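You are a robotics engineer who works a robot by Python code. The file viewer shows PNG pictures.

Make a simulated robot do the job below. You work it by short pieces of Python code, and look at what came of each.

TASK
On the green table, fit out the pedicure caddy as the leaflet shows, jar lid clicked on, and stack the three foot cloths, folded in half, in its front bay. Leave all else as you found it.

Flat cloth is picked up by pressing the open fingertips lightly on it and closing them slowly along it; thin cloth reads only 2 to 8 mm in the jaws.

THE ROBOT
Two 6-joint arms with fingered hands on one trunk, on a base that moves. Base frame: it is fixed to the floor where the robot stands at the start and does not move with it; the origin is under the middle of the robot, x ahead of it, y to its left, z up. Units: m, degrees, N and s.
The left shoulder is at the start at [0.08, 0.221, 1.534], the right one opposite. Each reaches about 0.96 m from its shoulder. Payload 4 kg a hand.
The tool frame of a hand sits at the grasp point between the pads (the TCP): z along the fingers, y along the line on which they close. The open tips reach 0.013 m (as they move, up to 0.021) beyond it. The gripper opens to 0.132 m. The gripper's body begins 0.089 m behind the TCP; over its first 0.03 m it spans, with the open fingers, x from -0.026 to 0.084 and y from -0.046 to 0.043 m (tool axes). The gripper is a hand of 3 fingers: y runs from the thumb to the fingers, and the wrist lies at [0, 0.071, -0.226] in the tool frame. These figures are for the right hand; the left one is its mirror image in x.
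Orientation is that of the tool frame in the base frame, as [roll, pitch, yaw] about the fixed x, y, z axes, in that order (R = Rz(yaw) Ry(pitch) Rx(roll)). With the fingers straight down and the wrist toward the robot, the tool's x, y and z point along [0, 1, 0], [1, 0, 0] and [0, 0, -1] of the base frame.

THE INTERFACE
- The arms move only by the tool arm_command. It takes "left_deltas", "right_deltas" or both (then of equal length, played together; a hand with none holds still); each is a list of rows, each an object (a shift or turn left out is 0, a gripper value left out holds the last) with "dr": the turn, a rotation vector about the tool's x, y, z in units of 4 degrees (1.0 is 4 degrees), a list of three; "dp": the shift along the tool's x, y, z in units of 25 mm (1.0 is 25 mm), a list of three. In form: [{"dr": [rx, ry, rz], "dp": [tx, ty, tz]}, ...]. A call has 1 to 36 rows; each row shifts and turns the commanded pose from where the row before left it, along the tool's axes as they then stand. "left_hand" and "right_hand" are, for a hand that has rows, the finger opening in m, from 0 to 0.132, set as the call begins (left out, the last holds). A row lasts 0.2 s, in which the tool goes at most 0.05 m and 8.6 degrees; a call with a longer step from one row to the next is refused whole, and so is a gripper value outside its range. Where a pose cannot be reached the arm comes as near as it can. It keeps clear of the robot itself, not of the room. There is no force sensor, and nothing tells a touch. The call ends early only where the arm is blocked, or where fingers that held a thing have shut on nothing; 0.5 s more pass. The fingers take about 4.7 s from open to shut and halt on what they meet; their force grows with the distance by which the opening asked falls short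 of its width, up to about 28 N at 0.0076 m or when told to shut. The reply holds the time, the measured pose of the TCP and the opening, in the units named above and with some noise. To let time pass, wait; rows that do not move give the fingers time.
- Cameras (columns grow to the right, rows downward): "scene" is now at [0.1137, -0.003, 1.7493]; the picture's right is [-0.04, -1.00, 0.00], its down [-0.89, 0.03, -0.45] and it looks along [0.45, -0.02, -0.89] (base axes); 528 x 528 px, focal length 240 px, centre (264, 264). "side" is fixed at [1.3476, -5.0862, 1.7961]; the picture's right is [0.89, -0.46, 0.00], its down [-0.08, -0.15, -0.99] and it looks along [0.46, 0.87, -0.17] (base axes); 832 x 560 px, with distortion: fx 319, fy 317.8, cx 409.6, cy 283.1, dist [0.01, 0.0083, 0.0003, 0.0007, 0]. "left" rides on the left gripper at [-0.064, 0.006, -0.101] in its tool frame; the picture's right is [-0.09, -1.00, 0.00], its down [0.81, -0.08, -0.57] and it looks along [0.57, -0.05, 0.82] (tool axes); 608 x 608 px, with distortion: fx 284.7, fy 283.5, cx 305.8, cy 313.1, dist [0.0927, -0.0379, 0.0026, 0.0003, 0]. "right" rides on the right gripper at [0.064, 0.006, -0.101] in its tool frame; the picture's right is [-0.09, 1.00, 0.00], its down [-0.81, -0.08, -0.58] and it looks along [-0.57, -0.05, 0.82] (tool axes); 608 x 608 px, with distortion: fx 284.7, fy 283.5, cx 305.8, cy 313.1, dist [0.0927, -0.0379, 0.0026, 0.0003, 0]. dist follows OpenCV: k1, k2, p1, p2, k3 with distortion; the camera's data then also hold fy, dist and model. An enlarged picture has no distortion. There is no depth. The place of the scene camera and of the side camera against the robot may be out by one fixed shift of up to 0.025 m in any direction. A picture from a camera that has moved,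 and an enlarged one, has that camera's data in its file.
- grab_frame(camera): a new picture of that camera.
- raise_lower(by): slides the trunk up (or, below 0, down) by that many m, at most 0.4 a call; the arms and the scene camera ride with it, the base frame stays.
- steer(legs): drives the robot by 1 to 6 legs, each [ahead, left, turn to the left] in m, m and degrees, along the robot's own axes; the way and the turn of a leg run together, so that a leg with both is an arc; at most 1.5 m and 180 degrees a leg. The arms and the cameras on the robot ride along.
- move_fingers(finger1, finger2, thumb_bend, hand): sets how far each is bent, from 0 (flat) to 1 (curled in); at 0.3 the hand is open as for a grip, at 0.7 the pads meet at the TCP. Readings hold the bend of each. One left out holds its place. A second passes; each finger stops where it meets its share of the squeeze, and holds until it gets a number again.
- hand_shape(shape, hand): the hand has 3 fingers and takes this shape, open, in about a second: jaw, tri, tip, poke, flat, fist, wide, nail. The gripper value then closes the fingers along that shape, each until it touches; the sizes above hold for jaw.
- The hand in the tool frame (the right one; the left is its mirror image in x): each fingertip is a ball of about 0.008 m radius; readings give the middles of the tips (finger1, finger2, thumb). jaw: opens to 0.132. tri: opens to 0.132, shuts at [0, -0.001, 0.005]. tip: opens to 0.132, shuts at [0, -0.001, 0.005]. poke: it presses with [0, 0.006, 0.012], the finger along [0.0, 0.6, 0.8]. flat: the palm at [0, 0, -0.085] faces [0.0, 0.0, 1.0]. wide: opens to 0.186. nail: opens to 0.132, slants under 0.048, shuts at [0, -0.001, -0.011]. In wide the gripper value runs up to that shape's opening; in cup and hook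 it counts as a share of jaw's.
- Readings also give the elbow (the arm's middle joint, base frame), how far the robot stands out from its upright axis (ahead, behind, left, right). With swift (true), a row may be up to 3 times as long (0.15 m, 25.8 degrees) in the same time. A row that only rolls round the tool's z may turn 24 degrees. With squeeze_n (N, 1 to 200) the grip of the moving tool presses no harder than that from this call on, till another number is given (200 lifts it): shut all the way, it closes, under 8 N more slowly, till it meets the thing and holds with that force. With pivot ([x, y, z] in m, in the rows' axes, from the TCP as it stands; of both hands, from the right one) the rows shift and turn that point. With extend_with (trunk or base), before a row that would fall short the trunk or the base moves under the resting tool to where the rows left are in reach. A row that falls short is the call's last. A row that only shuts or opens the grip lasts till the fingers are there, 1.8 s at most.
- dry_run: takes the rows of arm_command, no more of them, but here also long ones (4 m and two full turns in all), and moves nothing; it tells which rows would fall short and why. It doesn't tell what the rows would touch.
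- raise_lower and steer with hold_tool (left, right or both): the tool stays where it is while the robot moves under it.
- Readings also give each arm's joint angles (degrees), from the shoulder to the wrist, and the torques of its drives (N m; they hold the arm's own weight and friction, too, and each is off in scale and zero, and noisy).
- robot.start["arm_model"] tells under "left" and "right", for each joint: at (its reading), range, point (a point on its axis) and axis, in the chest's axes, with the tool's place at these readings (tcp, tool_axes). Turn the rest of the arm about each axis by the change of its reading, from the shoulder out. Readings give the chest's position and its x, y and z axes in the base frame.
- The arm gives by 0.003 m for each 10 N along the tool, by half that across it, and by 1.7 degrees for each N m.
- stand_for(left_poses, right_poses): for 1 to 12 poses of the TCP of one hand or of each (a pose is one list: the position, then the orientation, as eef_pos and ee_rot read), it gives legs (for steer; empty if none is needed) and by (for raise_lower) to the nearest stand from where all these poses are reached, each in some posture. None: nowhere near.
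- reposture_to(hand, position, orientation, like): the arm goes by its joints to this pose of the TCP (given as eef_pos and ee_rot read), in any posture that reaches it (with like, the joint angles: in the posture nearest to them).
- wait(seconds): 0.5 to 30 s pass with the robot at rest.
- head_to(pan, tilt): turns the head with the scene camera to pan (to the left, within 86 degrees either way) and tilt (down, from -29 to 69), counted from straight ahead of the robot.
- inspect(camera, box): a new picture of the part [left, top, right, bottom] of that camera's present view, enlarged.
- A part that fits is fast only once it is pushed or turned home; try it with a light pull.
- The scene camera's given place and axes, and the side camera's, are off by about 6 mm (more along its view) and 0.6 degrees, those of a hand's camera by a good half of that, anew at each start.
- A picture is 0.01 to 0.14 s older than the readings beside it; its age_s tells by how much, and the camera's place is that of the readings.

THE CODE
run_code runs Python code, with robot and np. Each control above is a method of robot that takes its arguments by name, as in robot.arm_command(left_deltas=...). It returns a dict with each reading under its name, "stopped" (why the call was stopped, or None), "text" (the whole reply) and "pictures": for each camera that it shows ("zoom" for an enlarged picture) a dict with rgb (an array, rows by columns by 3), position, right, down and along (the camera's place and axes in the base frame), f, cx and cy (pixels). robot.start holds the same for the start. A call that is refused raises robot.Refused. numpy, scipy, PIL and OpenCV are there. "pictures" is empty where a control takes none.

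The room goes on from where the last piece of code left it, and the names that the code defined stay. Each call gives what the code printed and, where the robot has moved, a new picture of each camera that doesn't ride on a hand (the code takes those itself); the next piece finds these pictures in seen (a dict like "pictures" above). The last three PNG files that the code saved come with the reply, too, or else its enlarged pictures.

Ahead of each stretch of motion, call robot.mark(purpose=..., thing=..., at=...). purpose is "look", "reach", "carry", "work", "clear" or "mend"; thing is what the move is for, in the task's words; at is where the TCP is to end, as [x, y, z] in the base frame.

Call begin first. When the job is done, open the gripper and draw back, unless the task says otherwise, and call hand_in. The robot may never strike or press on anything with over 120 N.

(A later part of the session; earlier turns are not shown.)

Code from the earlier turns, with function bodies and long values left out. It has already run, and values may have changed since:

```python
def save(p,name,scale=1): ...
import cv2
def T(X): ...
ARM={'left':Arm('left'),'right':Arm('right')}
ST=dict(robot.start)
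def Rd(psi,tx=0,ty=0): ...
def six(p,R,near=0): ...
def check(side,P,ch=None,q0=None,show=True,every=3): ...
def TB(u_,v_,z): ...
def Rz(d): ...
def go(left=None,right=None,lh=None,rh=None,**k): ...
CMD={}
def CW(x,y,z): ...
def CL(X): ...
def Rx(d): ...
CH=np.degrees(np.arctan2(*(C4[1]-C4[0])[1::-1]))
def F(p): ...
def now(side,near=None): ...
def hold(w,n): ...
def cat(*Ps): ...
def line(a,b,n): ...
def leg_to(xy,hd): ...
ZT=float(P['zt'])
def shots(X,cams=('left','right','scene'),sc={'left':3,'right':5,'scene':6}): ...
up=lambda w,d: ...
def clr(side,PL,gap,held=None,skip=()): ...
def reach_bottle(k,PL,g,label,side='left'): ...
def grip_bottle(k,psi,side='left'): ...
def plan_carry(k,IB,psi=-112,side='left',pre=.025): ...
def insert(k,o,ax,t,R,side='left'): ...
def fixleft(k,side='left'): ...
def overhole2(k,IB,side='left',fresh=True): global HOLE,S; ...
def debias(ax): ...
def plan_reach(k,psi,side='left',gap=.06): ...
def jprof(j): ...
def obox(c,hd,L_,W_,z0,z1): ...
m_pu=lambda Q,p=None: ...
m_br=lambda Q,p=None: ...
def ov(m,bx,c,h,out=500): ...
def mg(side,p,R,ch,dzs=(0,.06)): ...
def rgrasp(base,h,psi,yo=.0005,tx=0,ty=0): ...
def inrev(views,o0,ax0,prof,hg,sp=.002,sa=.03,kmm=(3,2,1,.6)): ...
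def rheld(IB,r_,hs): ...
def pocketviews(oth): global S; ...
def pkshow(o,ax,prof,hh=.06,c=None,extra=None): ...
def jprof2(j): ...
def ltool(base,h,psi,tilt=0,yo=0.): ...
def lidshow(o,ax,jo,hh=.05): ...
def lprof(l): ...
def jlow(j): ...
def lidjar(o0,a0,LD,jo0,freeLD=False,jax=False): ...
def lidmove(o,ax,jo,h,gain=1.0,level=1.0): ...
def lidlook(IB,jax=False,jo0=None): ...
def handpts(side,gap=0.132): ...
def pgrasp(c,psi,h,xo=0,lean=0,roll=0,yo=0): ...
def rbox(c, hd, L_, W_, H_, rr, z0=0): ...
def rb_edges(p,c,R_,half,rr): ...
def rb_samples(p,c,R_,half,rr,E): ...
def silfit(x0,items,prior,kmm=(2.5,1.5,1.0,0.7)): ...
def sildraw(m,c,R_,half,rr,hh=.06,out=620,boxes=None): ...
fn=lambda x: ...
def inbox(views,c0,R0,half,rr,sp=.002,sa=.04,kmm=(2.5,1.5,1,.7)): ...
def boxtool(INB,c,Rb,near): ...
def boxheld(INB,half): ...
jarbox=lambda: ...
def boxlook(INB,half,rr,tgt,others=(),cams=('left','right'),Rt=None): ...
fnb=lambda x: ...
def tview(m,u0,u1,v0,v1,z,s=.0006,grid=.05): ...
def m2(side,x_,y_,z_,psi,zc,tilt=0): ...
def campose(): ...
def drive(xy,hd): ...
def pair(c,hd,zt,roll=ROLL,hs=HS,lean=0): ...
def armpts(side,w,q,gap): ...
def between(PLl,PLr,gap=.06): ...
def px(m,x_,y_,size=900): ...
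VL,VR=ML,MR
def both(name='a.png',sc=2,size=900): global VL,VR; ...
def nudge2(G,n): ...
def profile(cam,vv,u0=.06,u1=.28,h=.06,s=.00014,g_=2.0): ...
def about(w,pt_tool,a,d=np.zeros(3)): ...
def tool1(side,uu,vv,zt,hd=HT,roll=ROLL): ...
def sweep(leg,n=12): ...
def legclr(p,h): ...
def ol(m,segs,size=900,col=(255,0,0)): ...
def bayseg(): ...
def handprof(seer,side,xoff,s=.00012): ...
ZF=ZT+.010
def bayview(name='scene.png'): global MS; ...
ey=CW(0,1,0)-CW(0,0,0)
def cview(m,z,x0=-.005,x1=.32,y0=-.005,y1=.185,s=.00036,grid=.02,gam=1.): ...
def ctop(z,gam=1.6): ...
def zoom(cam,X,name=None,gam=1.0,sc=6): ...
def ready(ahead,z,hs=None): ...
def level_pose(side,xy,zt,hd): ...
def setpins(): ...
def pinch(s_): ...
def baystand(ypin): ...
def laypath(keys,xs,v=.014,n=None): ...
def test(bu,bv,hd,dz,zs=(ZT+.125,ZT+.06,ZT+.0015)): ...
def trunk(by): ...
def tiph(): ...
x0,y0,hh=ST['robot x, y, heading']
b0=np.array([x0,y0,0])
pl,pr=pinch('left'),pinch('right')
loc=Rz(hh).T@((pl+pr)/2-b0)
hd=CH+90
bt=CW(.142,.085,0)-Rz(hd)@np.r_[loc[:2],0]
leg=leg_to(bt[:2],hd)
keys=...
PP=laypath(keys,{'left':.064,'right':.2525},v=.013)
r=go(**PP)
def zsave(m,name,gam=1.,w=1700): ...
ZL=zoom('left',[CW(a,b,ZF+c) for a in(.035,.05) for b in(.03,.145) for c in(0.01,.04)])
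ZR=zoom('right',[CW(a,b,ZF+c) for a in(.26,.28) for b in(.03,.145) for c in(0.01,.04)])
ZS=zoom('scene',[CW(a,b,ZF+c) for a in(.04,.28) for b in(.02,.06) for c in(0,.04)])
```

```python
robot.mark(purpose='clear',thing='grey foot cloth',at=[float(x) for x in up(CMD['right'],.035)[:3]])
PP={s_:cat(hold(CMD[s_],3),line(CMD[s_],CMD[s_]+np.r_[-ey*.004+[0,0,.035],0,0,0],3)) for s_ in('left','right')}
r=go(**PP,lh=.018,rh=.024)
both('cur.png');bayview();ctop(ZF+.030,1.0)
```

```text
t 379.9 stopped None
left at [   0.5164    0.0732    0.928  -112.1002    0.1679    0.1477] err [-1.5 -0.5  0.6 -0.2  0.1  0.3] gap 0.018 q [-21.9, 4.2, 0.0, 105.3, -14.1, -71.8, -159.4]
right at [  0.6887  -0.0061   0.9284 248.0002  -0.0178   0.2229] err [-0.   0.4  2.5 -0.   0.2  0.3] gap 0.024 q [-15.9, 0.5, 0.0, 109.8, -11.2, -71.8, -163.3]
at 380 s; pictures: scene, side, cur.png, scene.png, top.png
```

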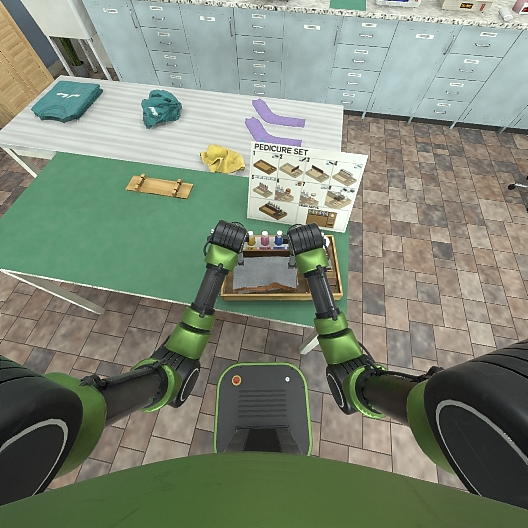

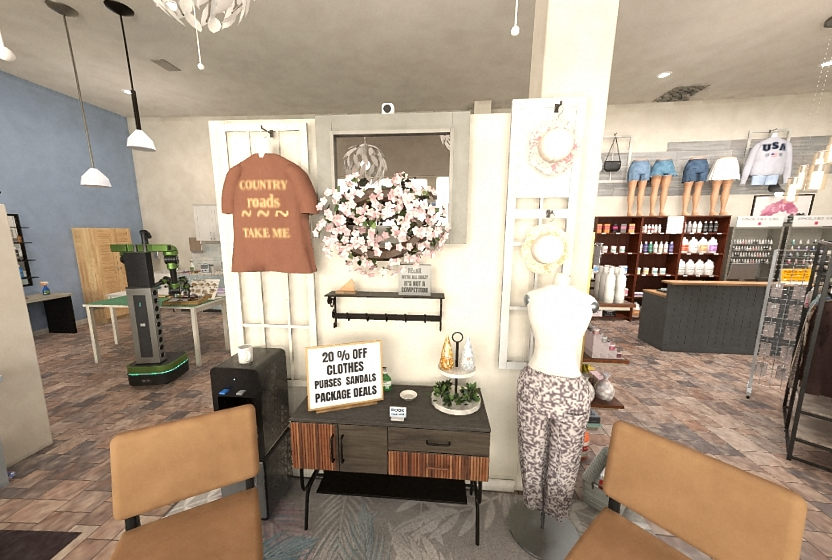

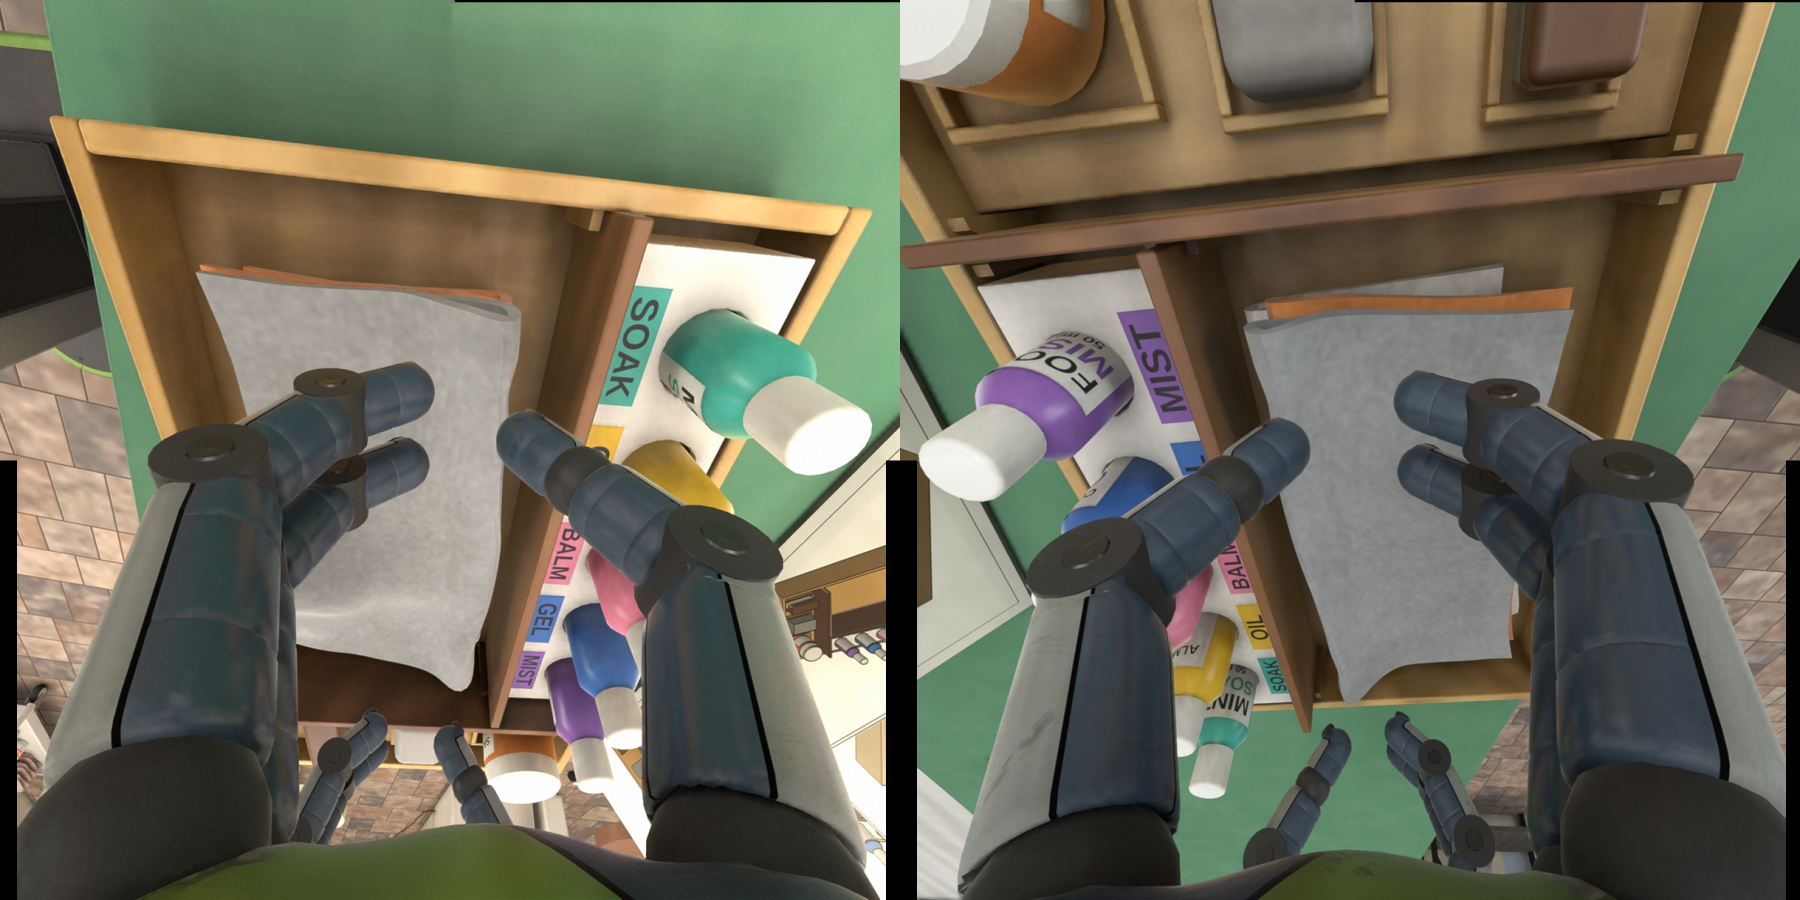

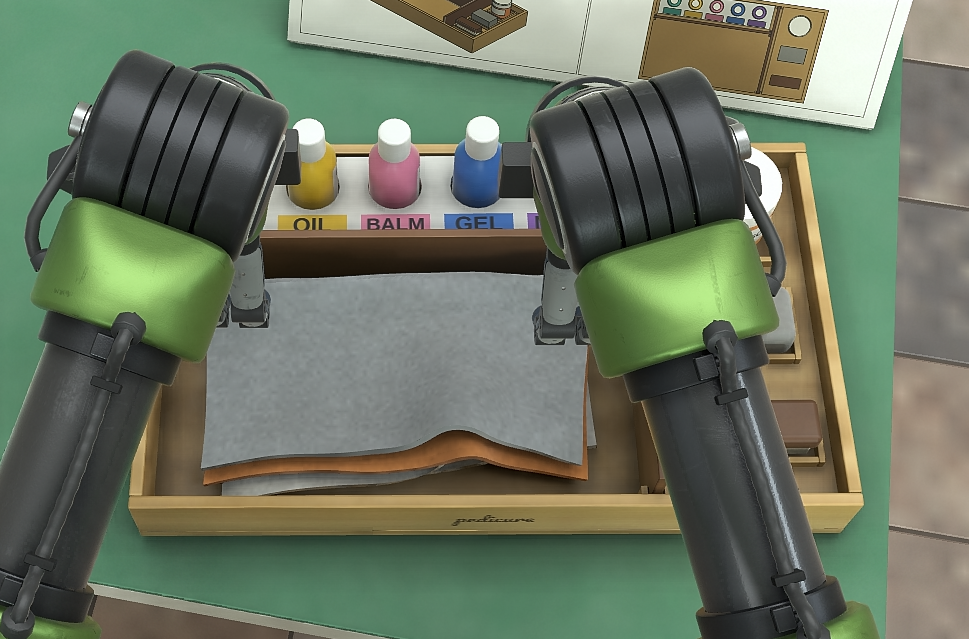

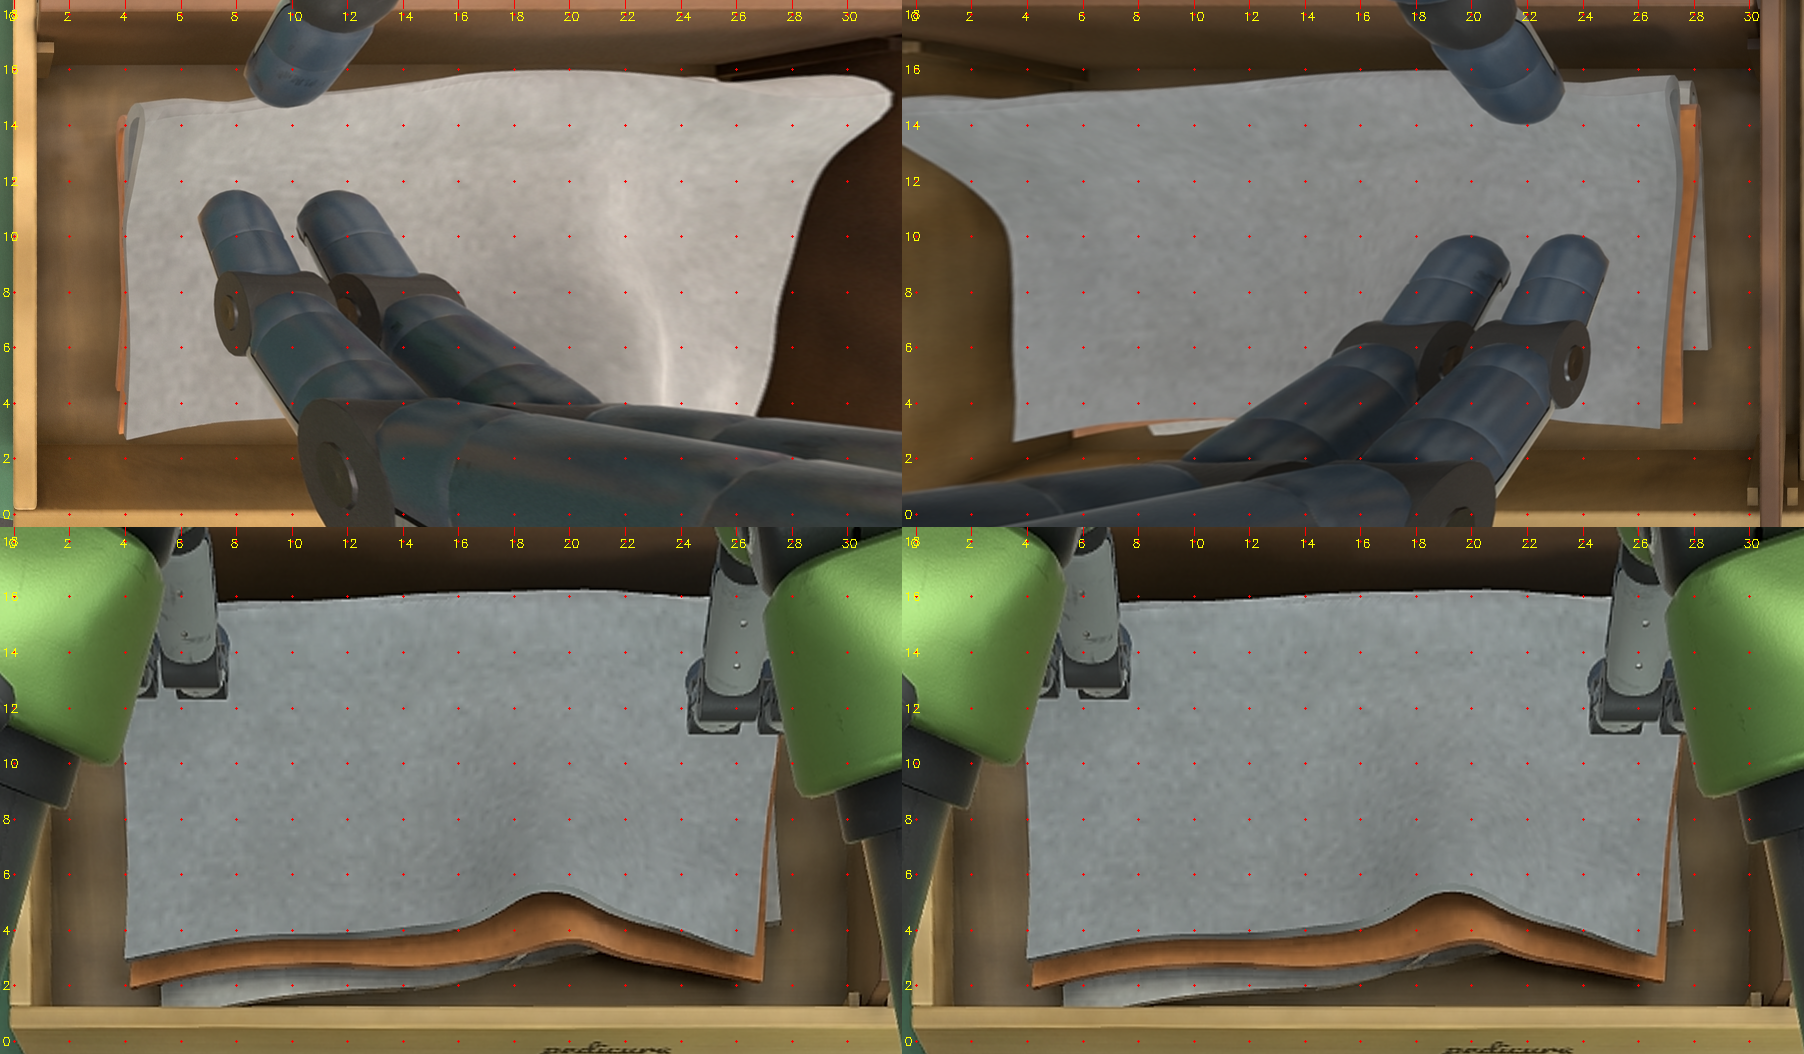

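```python
x0,y0,hh=ST['robot x, y, heading'];b0=np.array([x0,y0,0]);PP={}
for s_,sg in(('left',1),('right',-1)):
    w=CMD[s_];R1=Rd(hh+180)@Rx(15);g1=six(b0+Rz(hh)@[.41,sg*.19,ZT+.22],R1,w[3]);d=g1-w;d[3]=(d[3]+180)%360-180
    n=9;s=np.linspace(0,1,n+1);e_=3*s**2-2*s**3;sz=1-(1-e_)**1.8;sx=e_**1.2
    PP[s_]=np.array([w+d*[b,b,a,b,b,b] for a,b in zip(sz,sx)]);check(s_,PP[s_],show=False);clr(s_,PP[s_][:3],.04,skip=('caddy','table'));clr(s_,PP[s_][2:],.08,skip=())
    print(np.array([CL(w_[:3])-[0,0,ZF] for w_ in PP[s_]]).round(3)[::3])
```

```text
left rows 9 worst margin(deg,row,joint) (np.float64(-0.6), 9, 5) err 0.0000 max dq 7.2 min elbow z 1.07
clear {'hand:long': (0.025, 0), 'hand:teal': (0.026, 0)}
clear {'hand:teal': (0.027, 0)}
[[ 0.064  0.128  0.095]
 [ 0.04   0.105  0.143]
 [-0.02   0.047  0.2  ]
 [-0.056  0.012  0.21 ]]
right rows 9 worst margin(deg,row,joint) (np.float64(-0.5), 9, 5) err 0.0000 max dq 6.4 min elbow z 1.07
clear {'hand:long': (0.029, 0)}
clear {}
[[0.252 0.118 0.094]
 [0.266 0.098 0.142]
 [0.302 0.049 0.2  ]
 [0.323 0.019 0.21 ]]
at 380 s; pictures: none, as the robot has not moved
```

```python
def retreat(s_,sg,yaw):
    w=CMD[s_];R1=Rd(hh+180+yaw)@Rx(15);g1=six(b0+Rz(hh)@[.41,sg*.18,ZT+.22],R1,w[3]);d=g1-w;d[3]=(d[3]+180)%360-180
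    n=9;s=np.linspace(0,1,n+1);e_=3*s**2-2*s**3;sz=1-(1-e_)**1.8;sx=e_**1.2
    return np.array([w+d*[b,b,a,b,b,b] for a,b in zip(sz,sx)])
PP={}
for s_,sg in(('left',1),('right',-1)):
    best=None
    for yaw in(-12,12):
        Pp=retreat(s_,sg,yaw);Q=check(s_,Pp,show=False);mg=min(ARM[s_].margin(q).min() for q in Q)
        if best is None or mg>best[0]:best=(mg,Pp)
    PP[s_]=best[1];assert best[0]>4
robot.mark(purpose='clear',thing='pedicure caddy',at=[float(x) for x in PP['right'][-1][:3]])
r=go(**PP,lh=.08,rh=.08)
MS=shots([CW(a,b,ZT+c) for a in(-.02,.43) for b in(-.02,.42) for c in(0,.1)]+[TB(.6,.03,ZT+.32),TB(.6,.46,ZT+.32)],('scene',))['scene'];MS['tag']='x';zsave(MS,'scene.png',1,1500)
both('cur.png')
```

```text
left rows 9 worst margin(deg,row,joint) (np.float64(-15.2), 9, 5) err 0.0000 max dq 7.3 min elbow z 1.07
left rows 9 worst margin(deg,row,joint) (np.float64(4.0), 9, 2) err 0.0000 max dq 6.9 min elbow z 1.07
right rows 9 worst margin(deg,row,joint) (np.float64(4.3), 9, 2) err 0.0000 max dq 6.1 min elbow z 1.07
right rows 9 worst margin(deg,row,joint) (np.float64(-15.0), 9, 5) err 0.0000 max dq 6.4 min elbow z 1.07
t 383.1 stopped None
left at [  0.3706   0.0067   1.0428 -99.0395  14.8612  -2.057 ] err [-1.3 -0.3  0.6 -0.2  0.   0.2] gap 0.0801 q [-17.5, -19.2, 0.0, 143.7, -24.9, -74.8, -155.3]
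right at [  0.7085  -0.1216   1.044  237.3597  13.0474  -7.9965] err [ 0.  -0.8  1.8  0.2  0.4  0.1] gap 0.0792 q [-18.1, -19.0, 0.0, 143.7, -24.8, -74.6, -154.9]
at 383 s; pictures: scene, side, scene.png, cur.png
```

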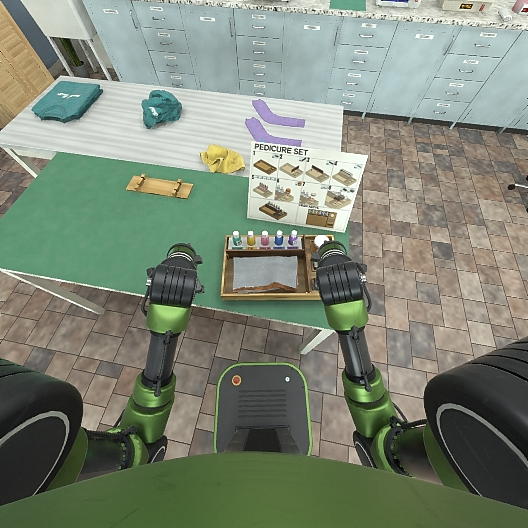

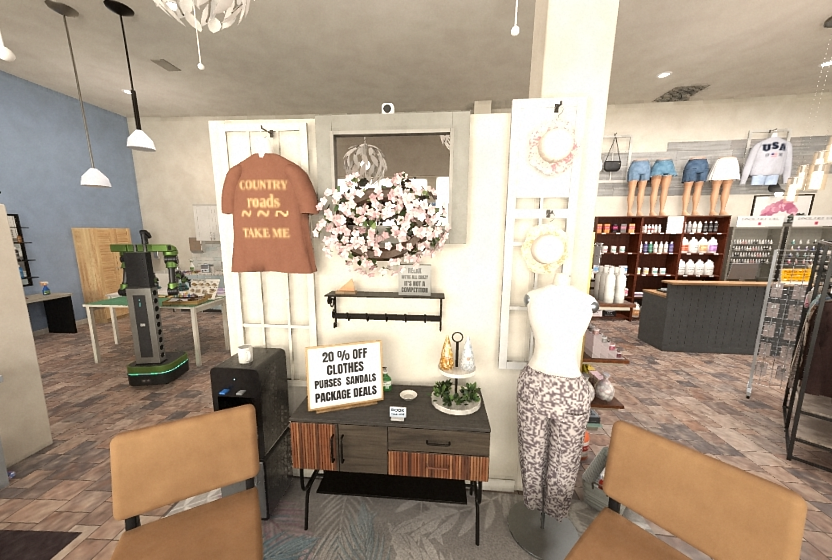

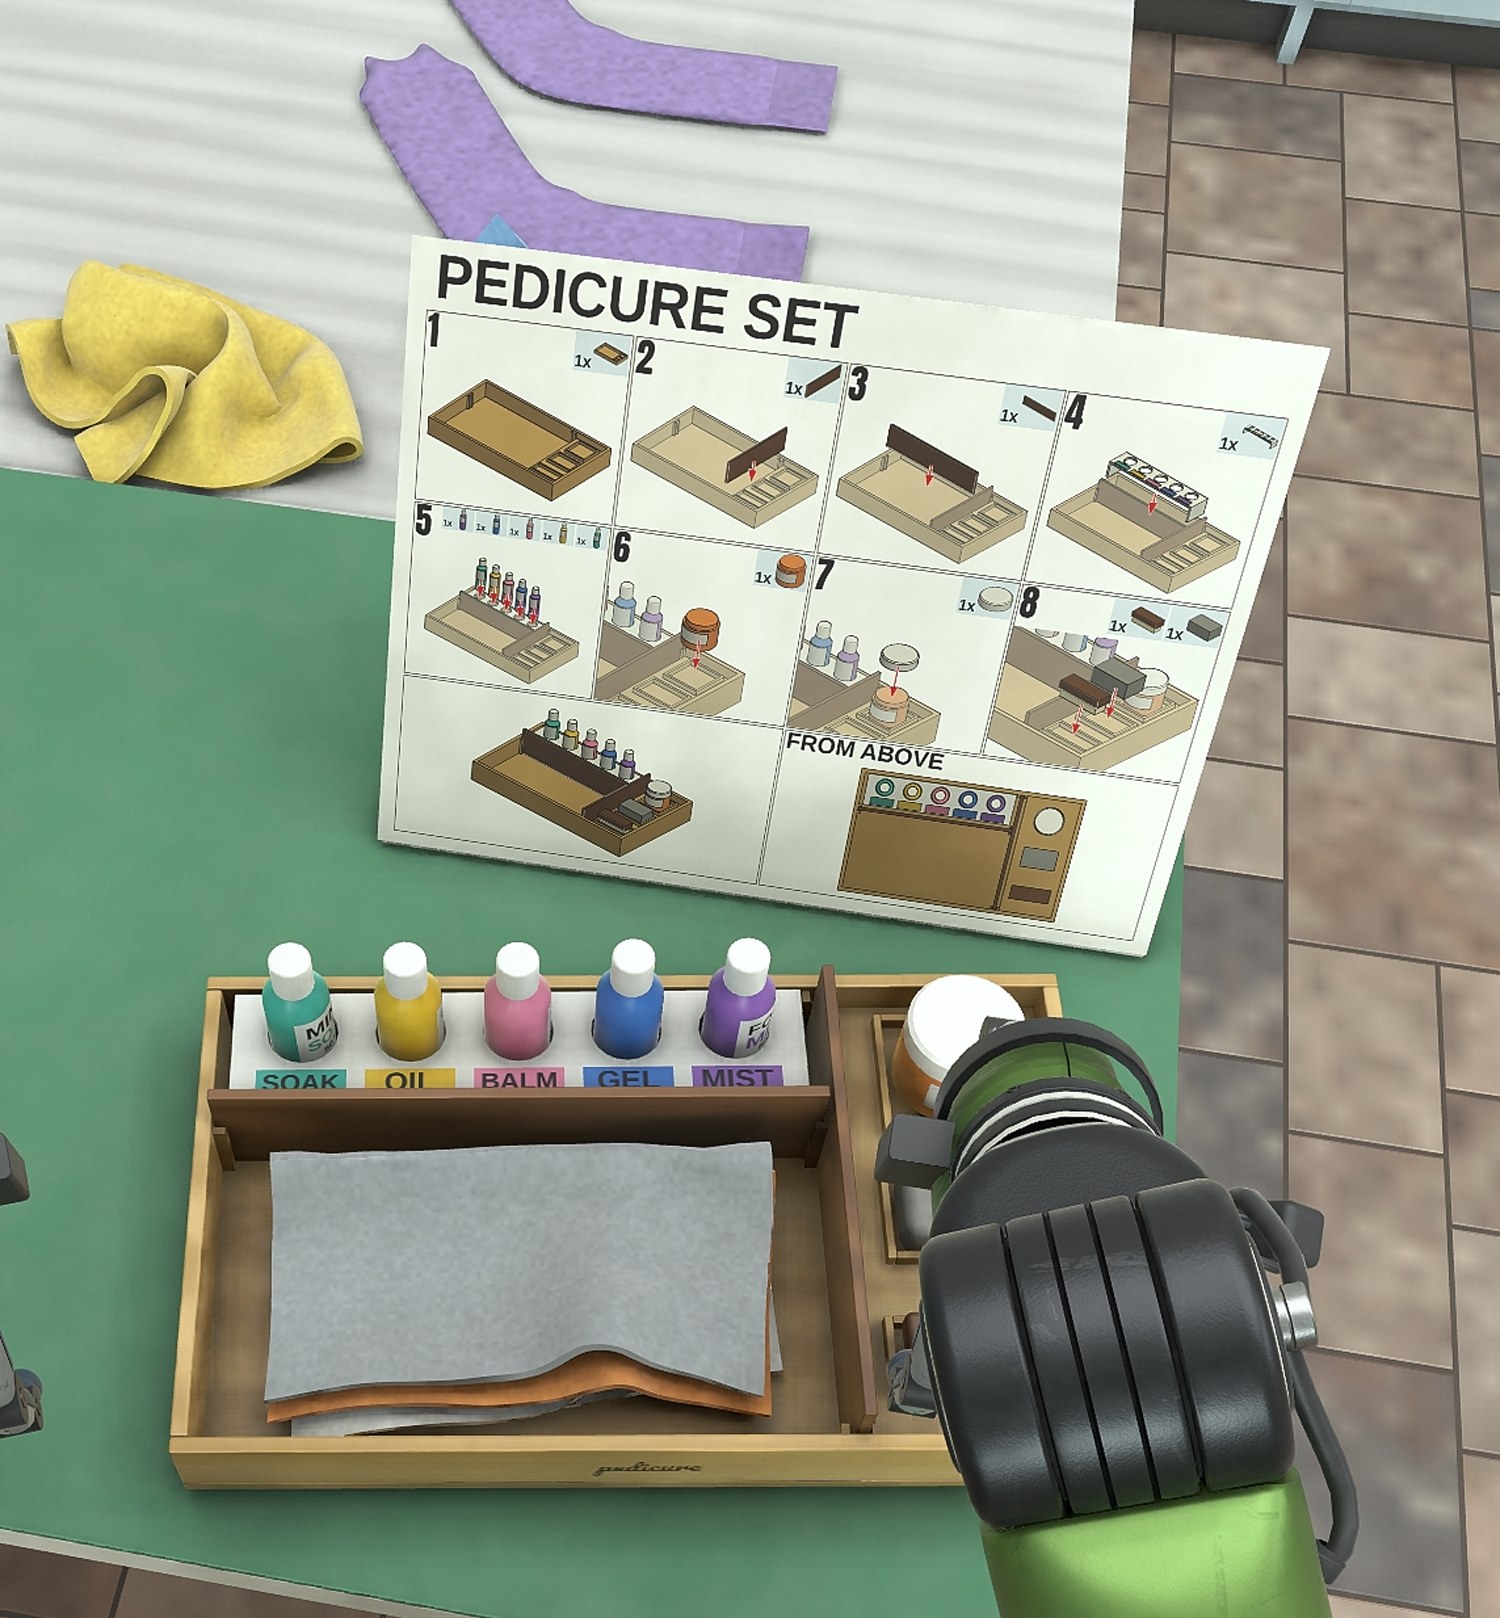

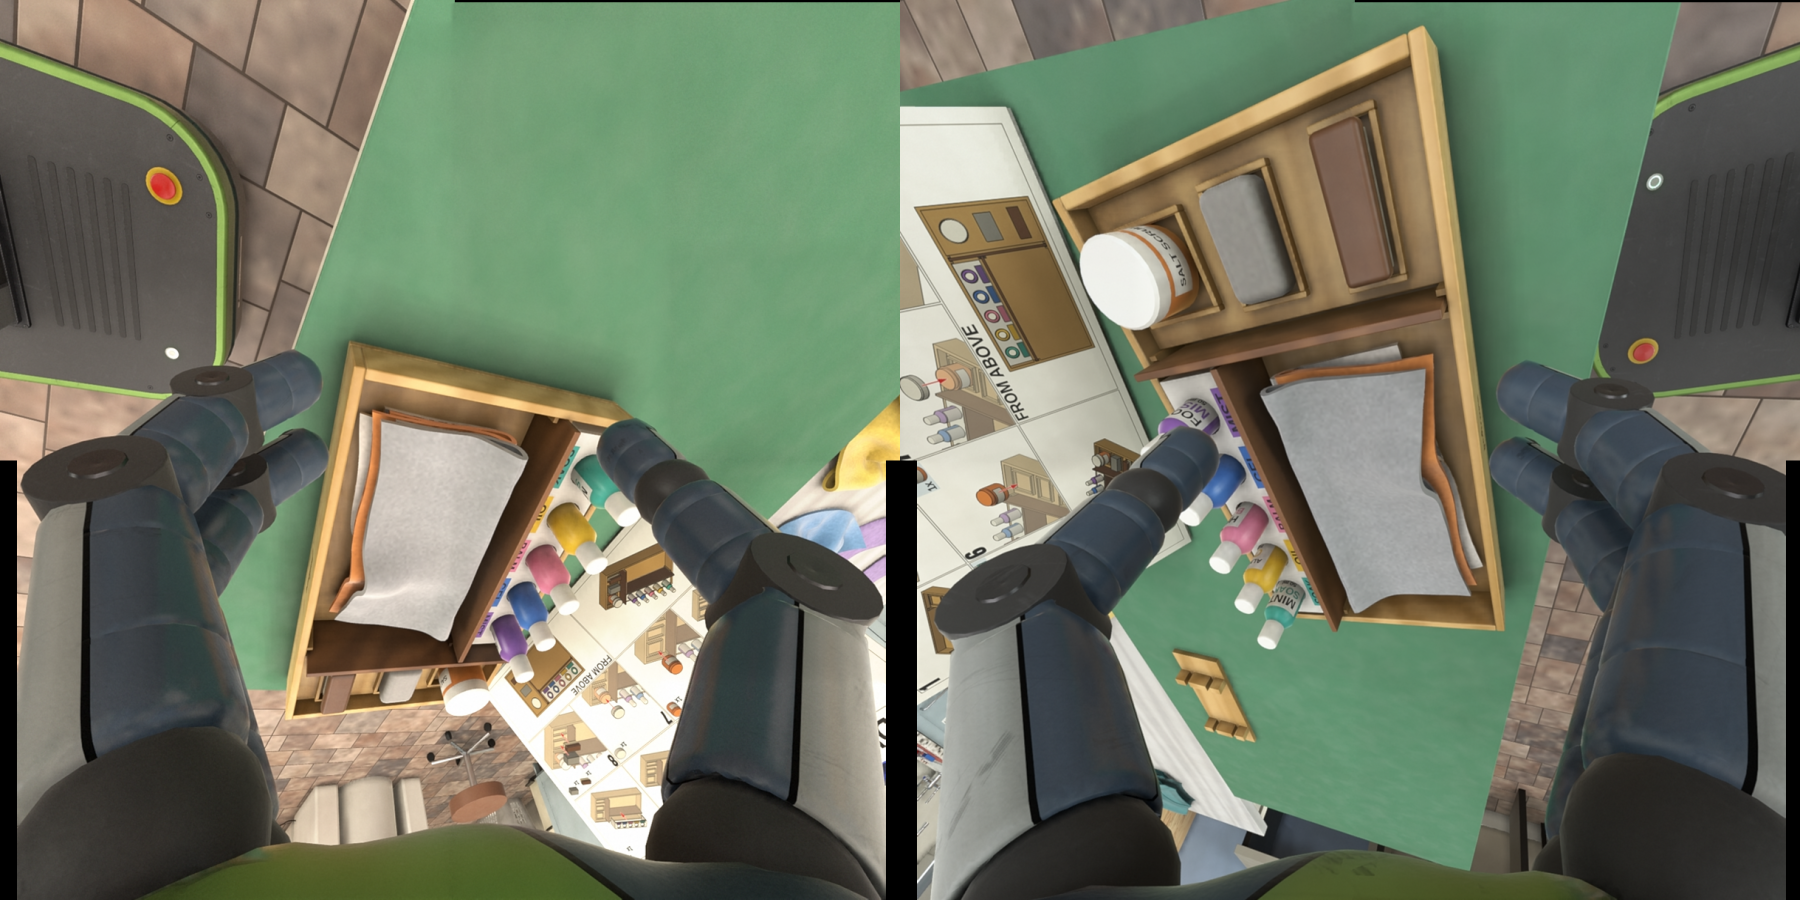

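```python
ZR=zoom('right',[CW(a,b,ZF+c) for a in(.03,.41) for b in(.0,.26) for c in(0,.05)],sc=4);zsave(ZR,'zr.png',.9,1400)
ZL=zoom('left',[CW(a,b,ZF+c) for a in(.02,.30) for b in(.01,.17) for c in(0,.05)],sc=6);zsave(ZL,'zl.png',1,1200)
```

```text
at 383 s; pictures: zr.png, zl.png
```

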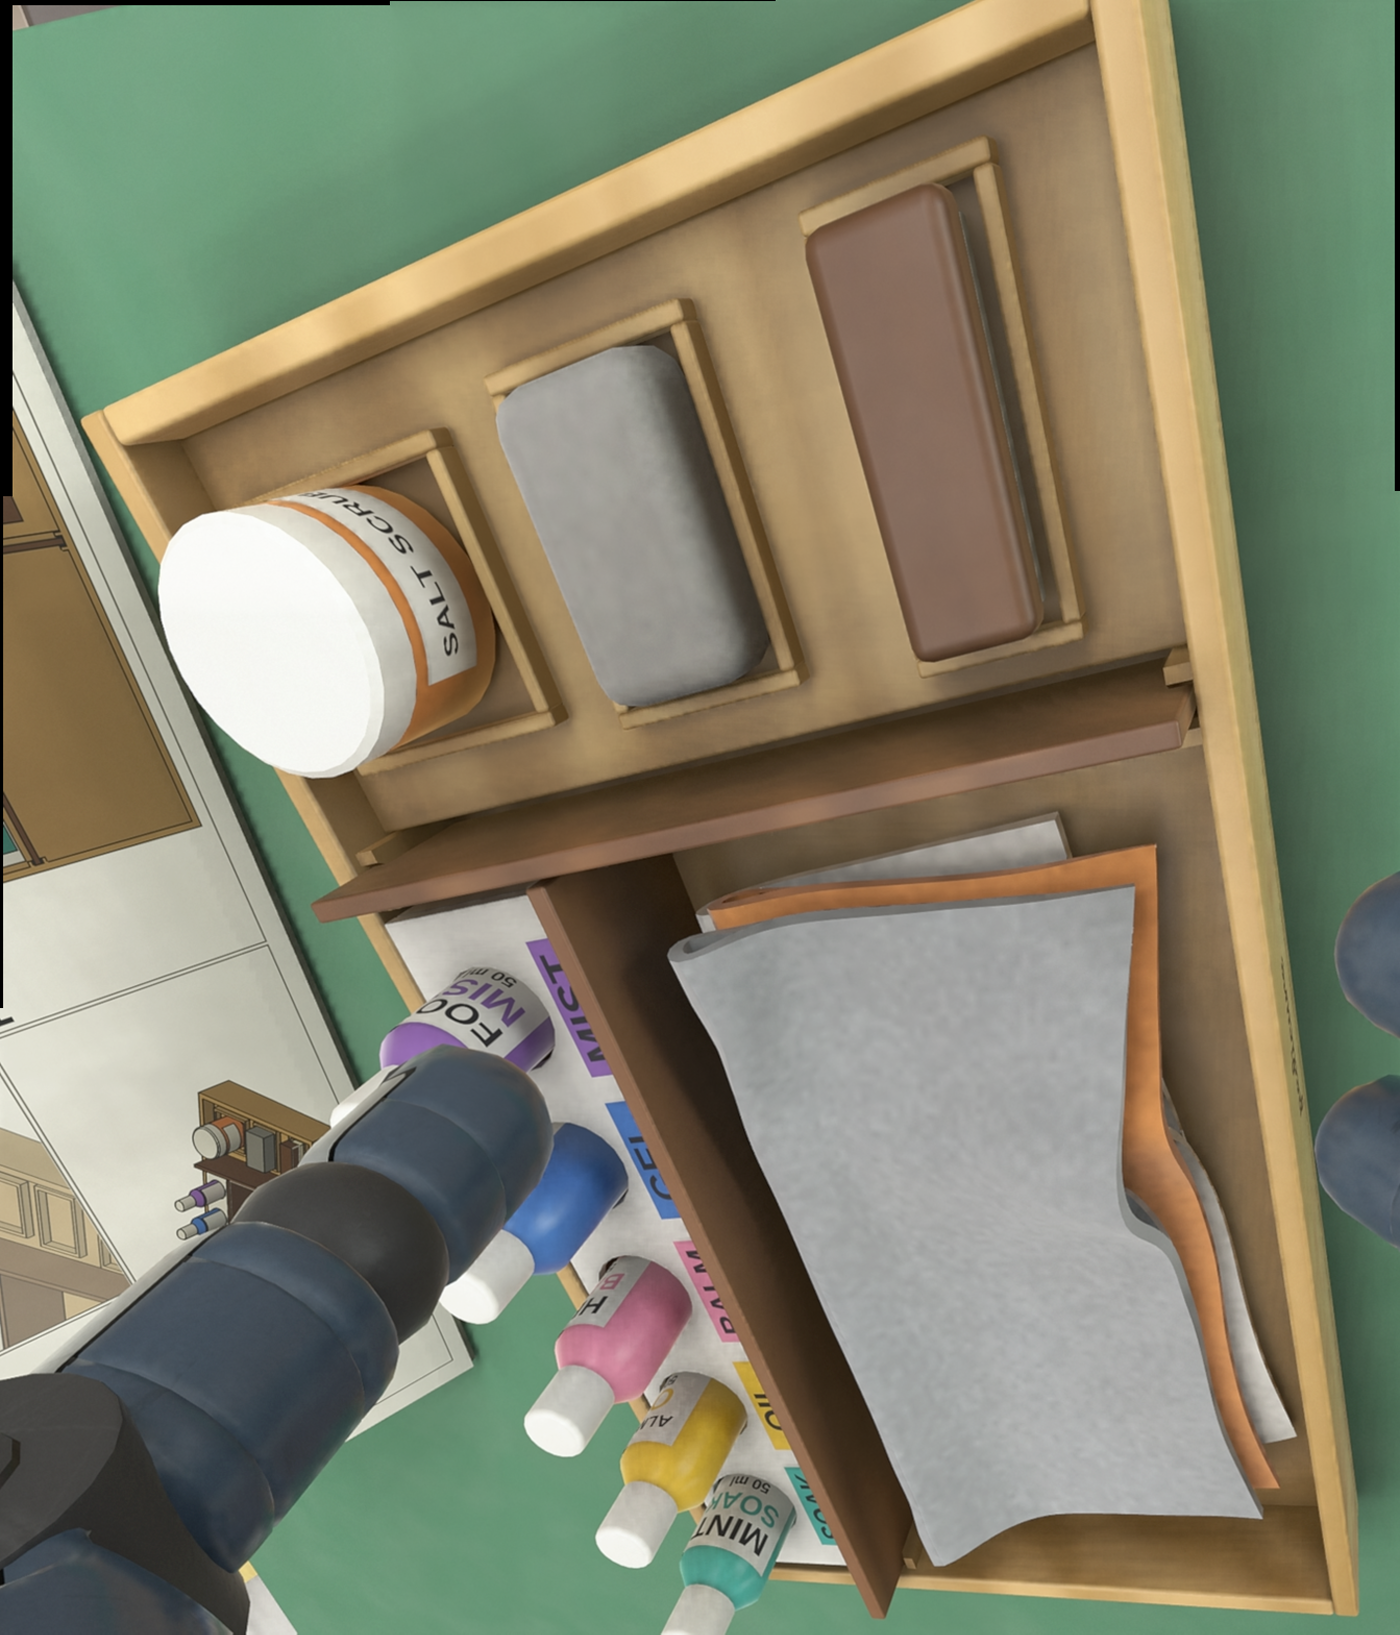

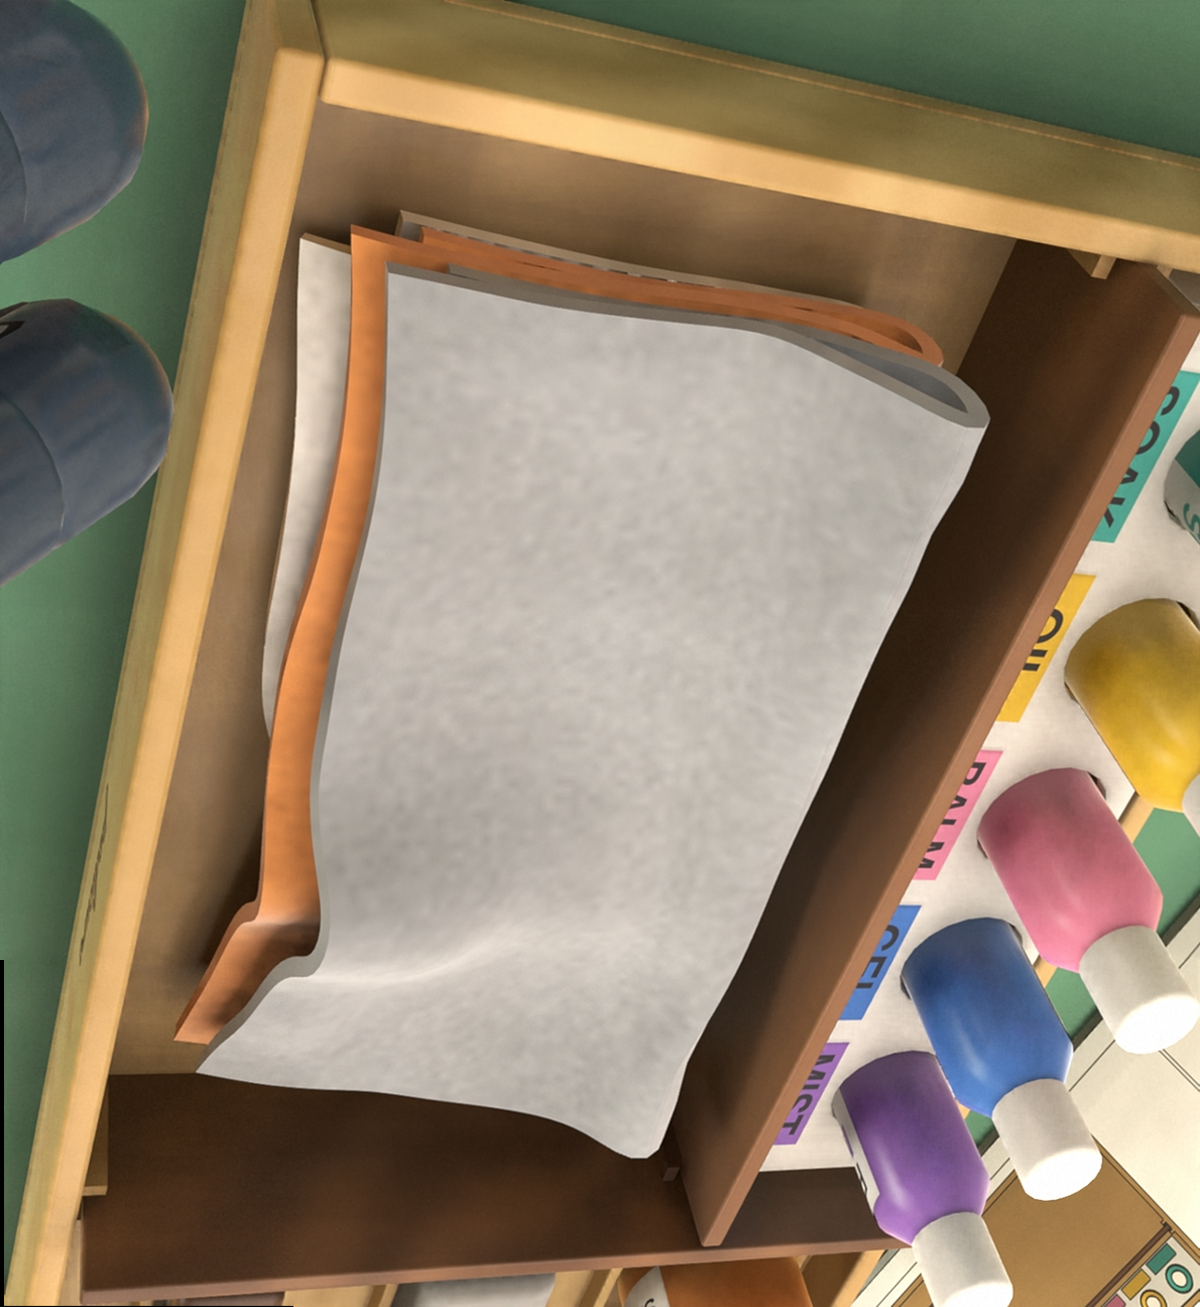

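Request:
hand_in()

```text
Handed in.
```

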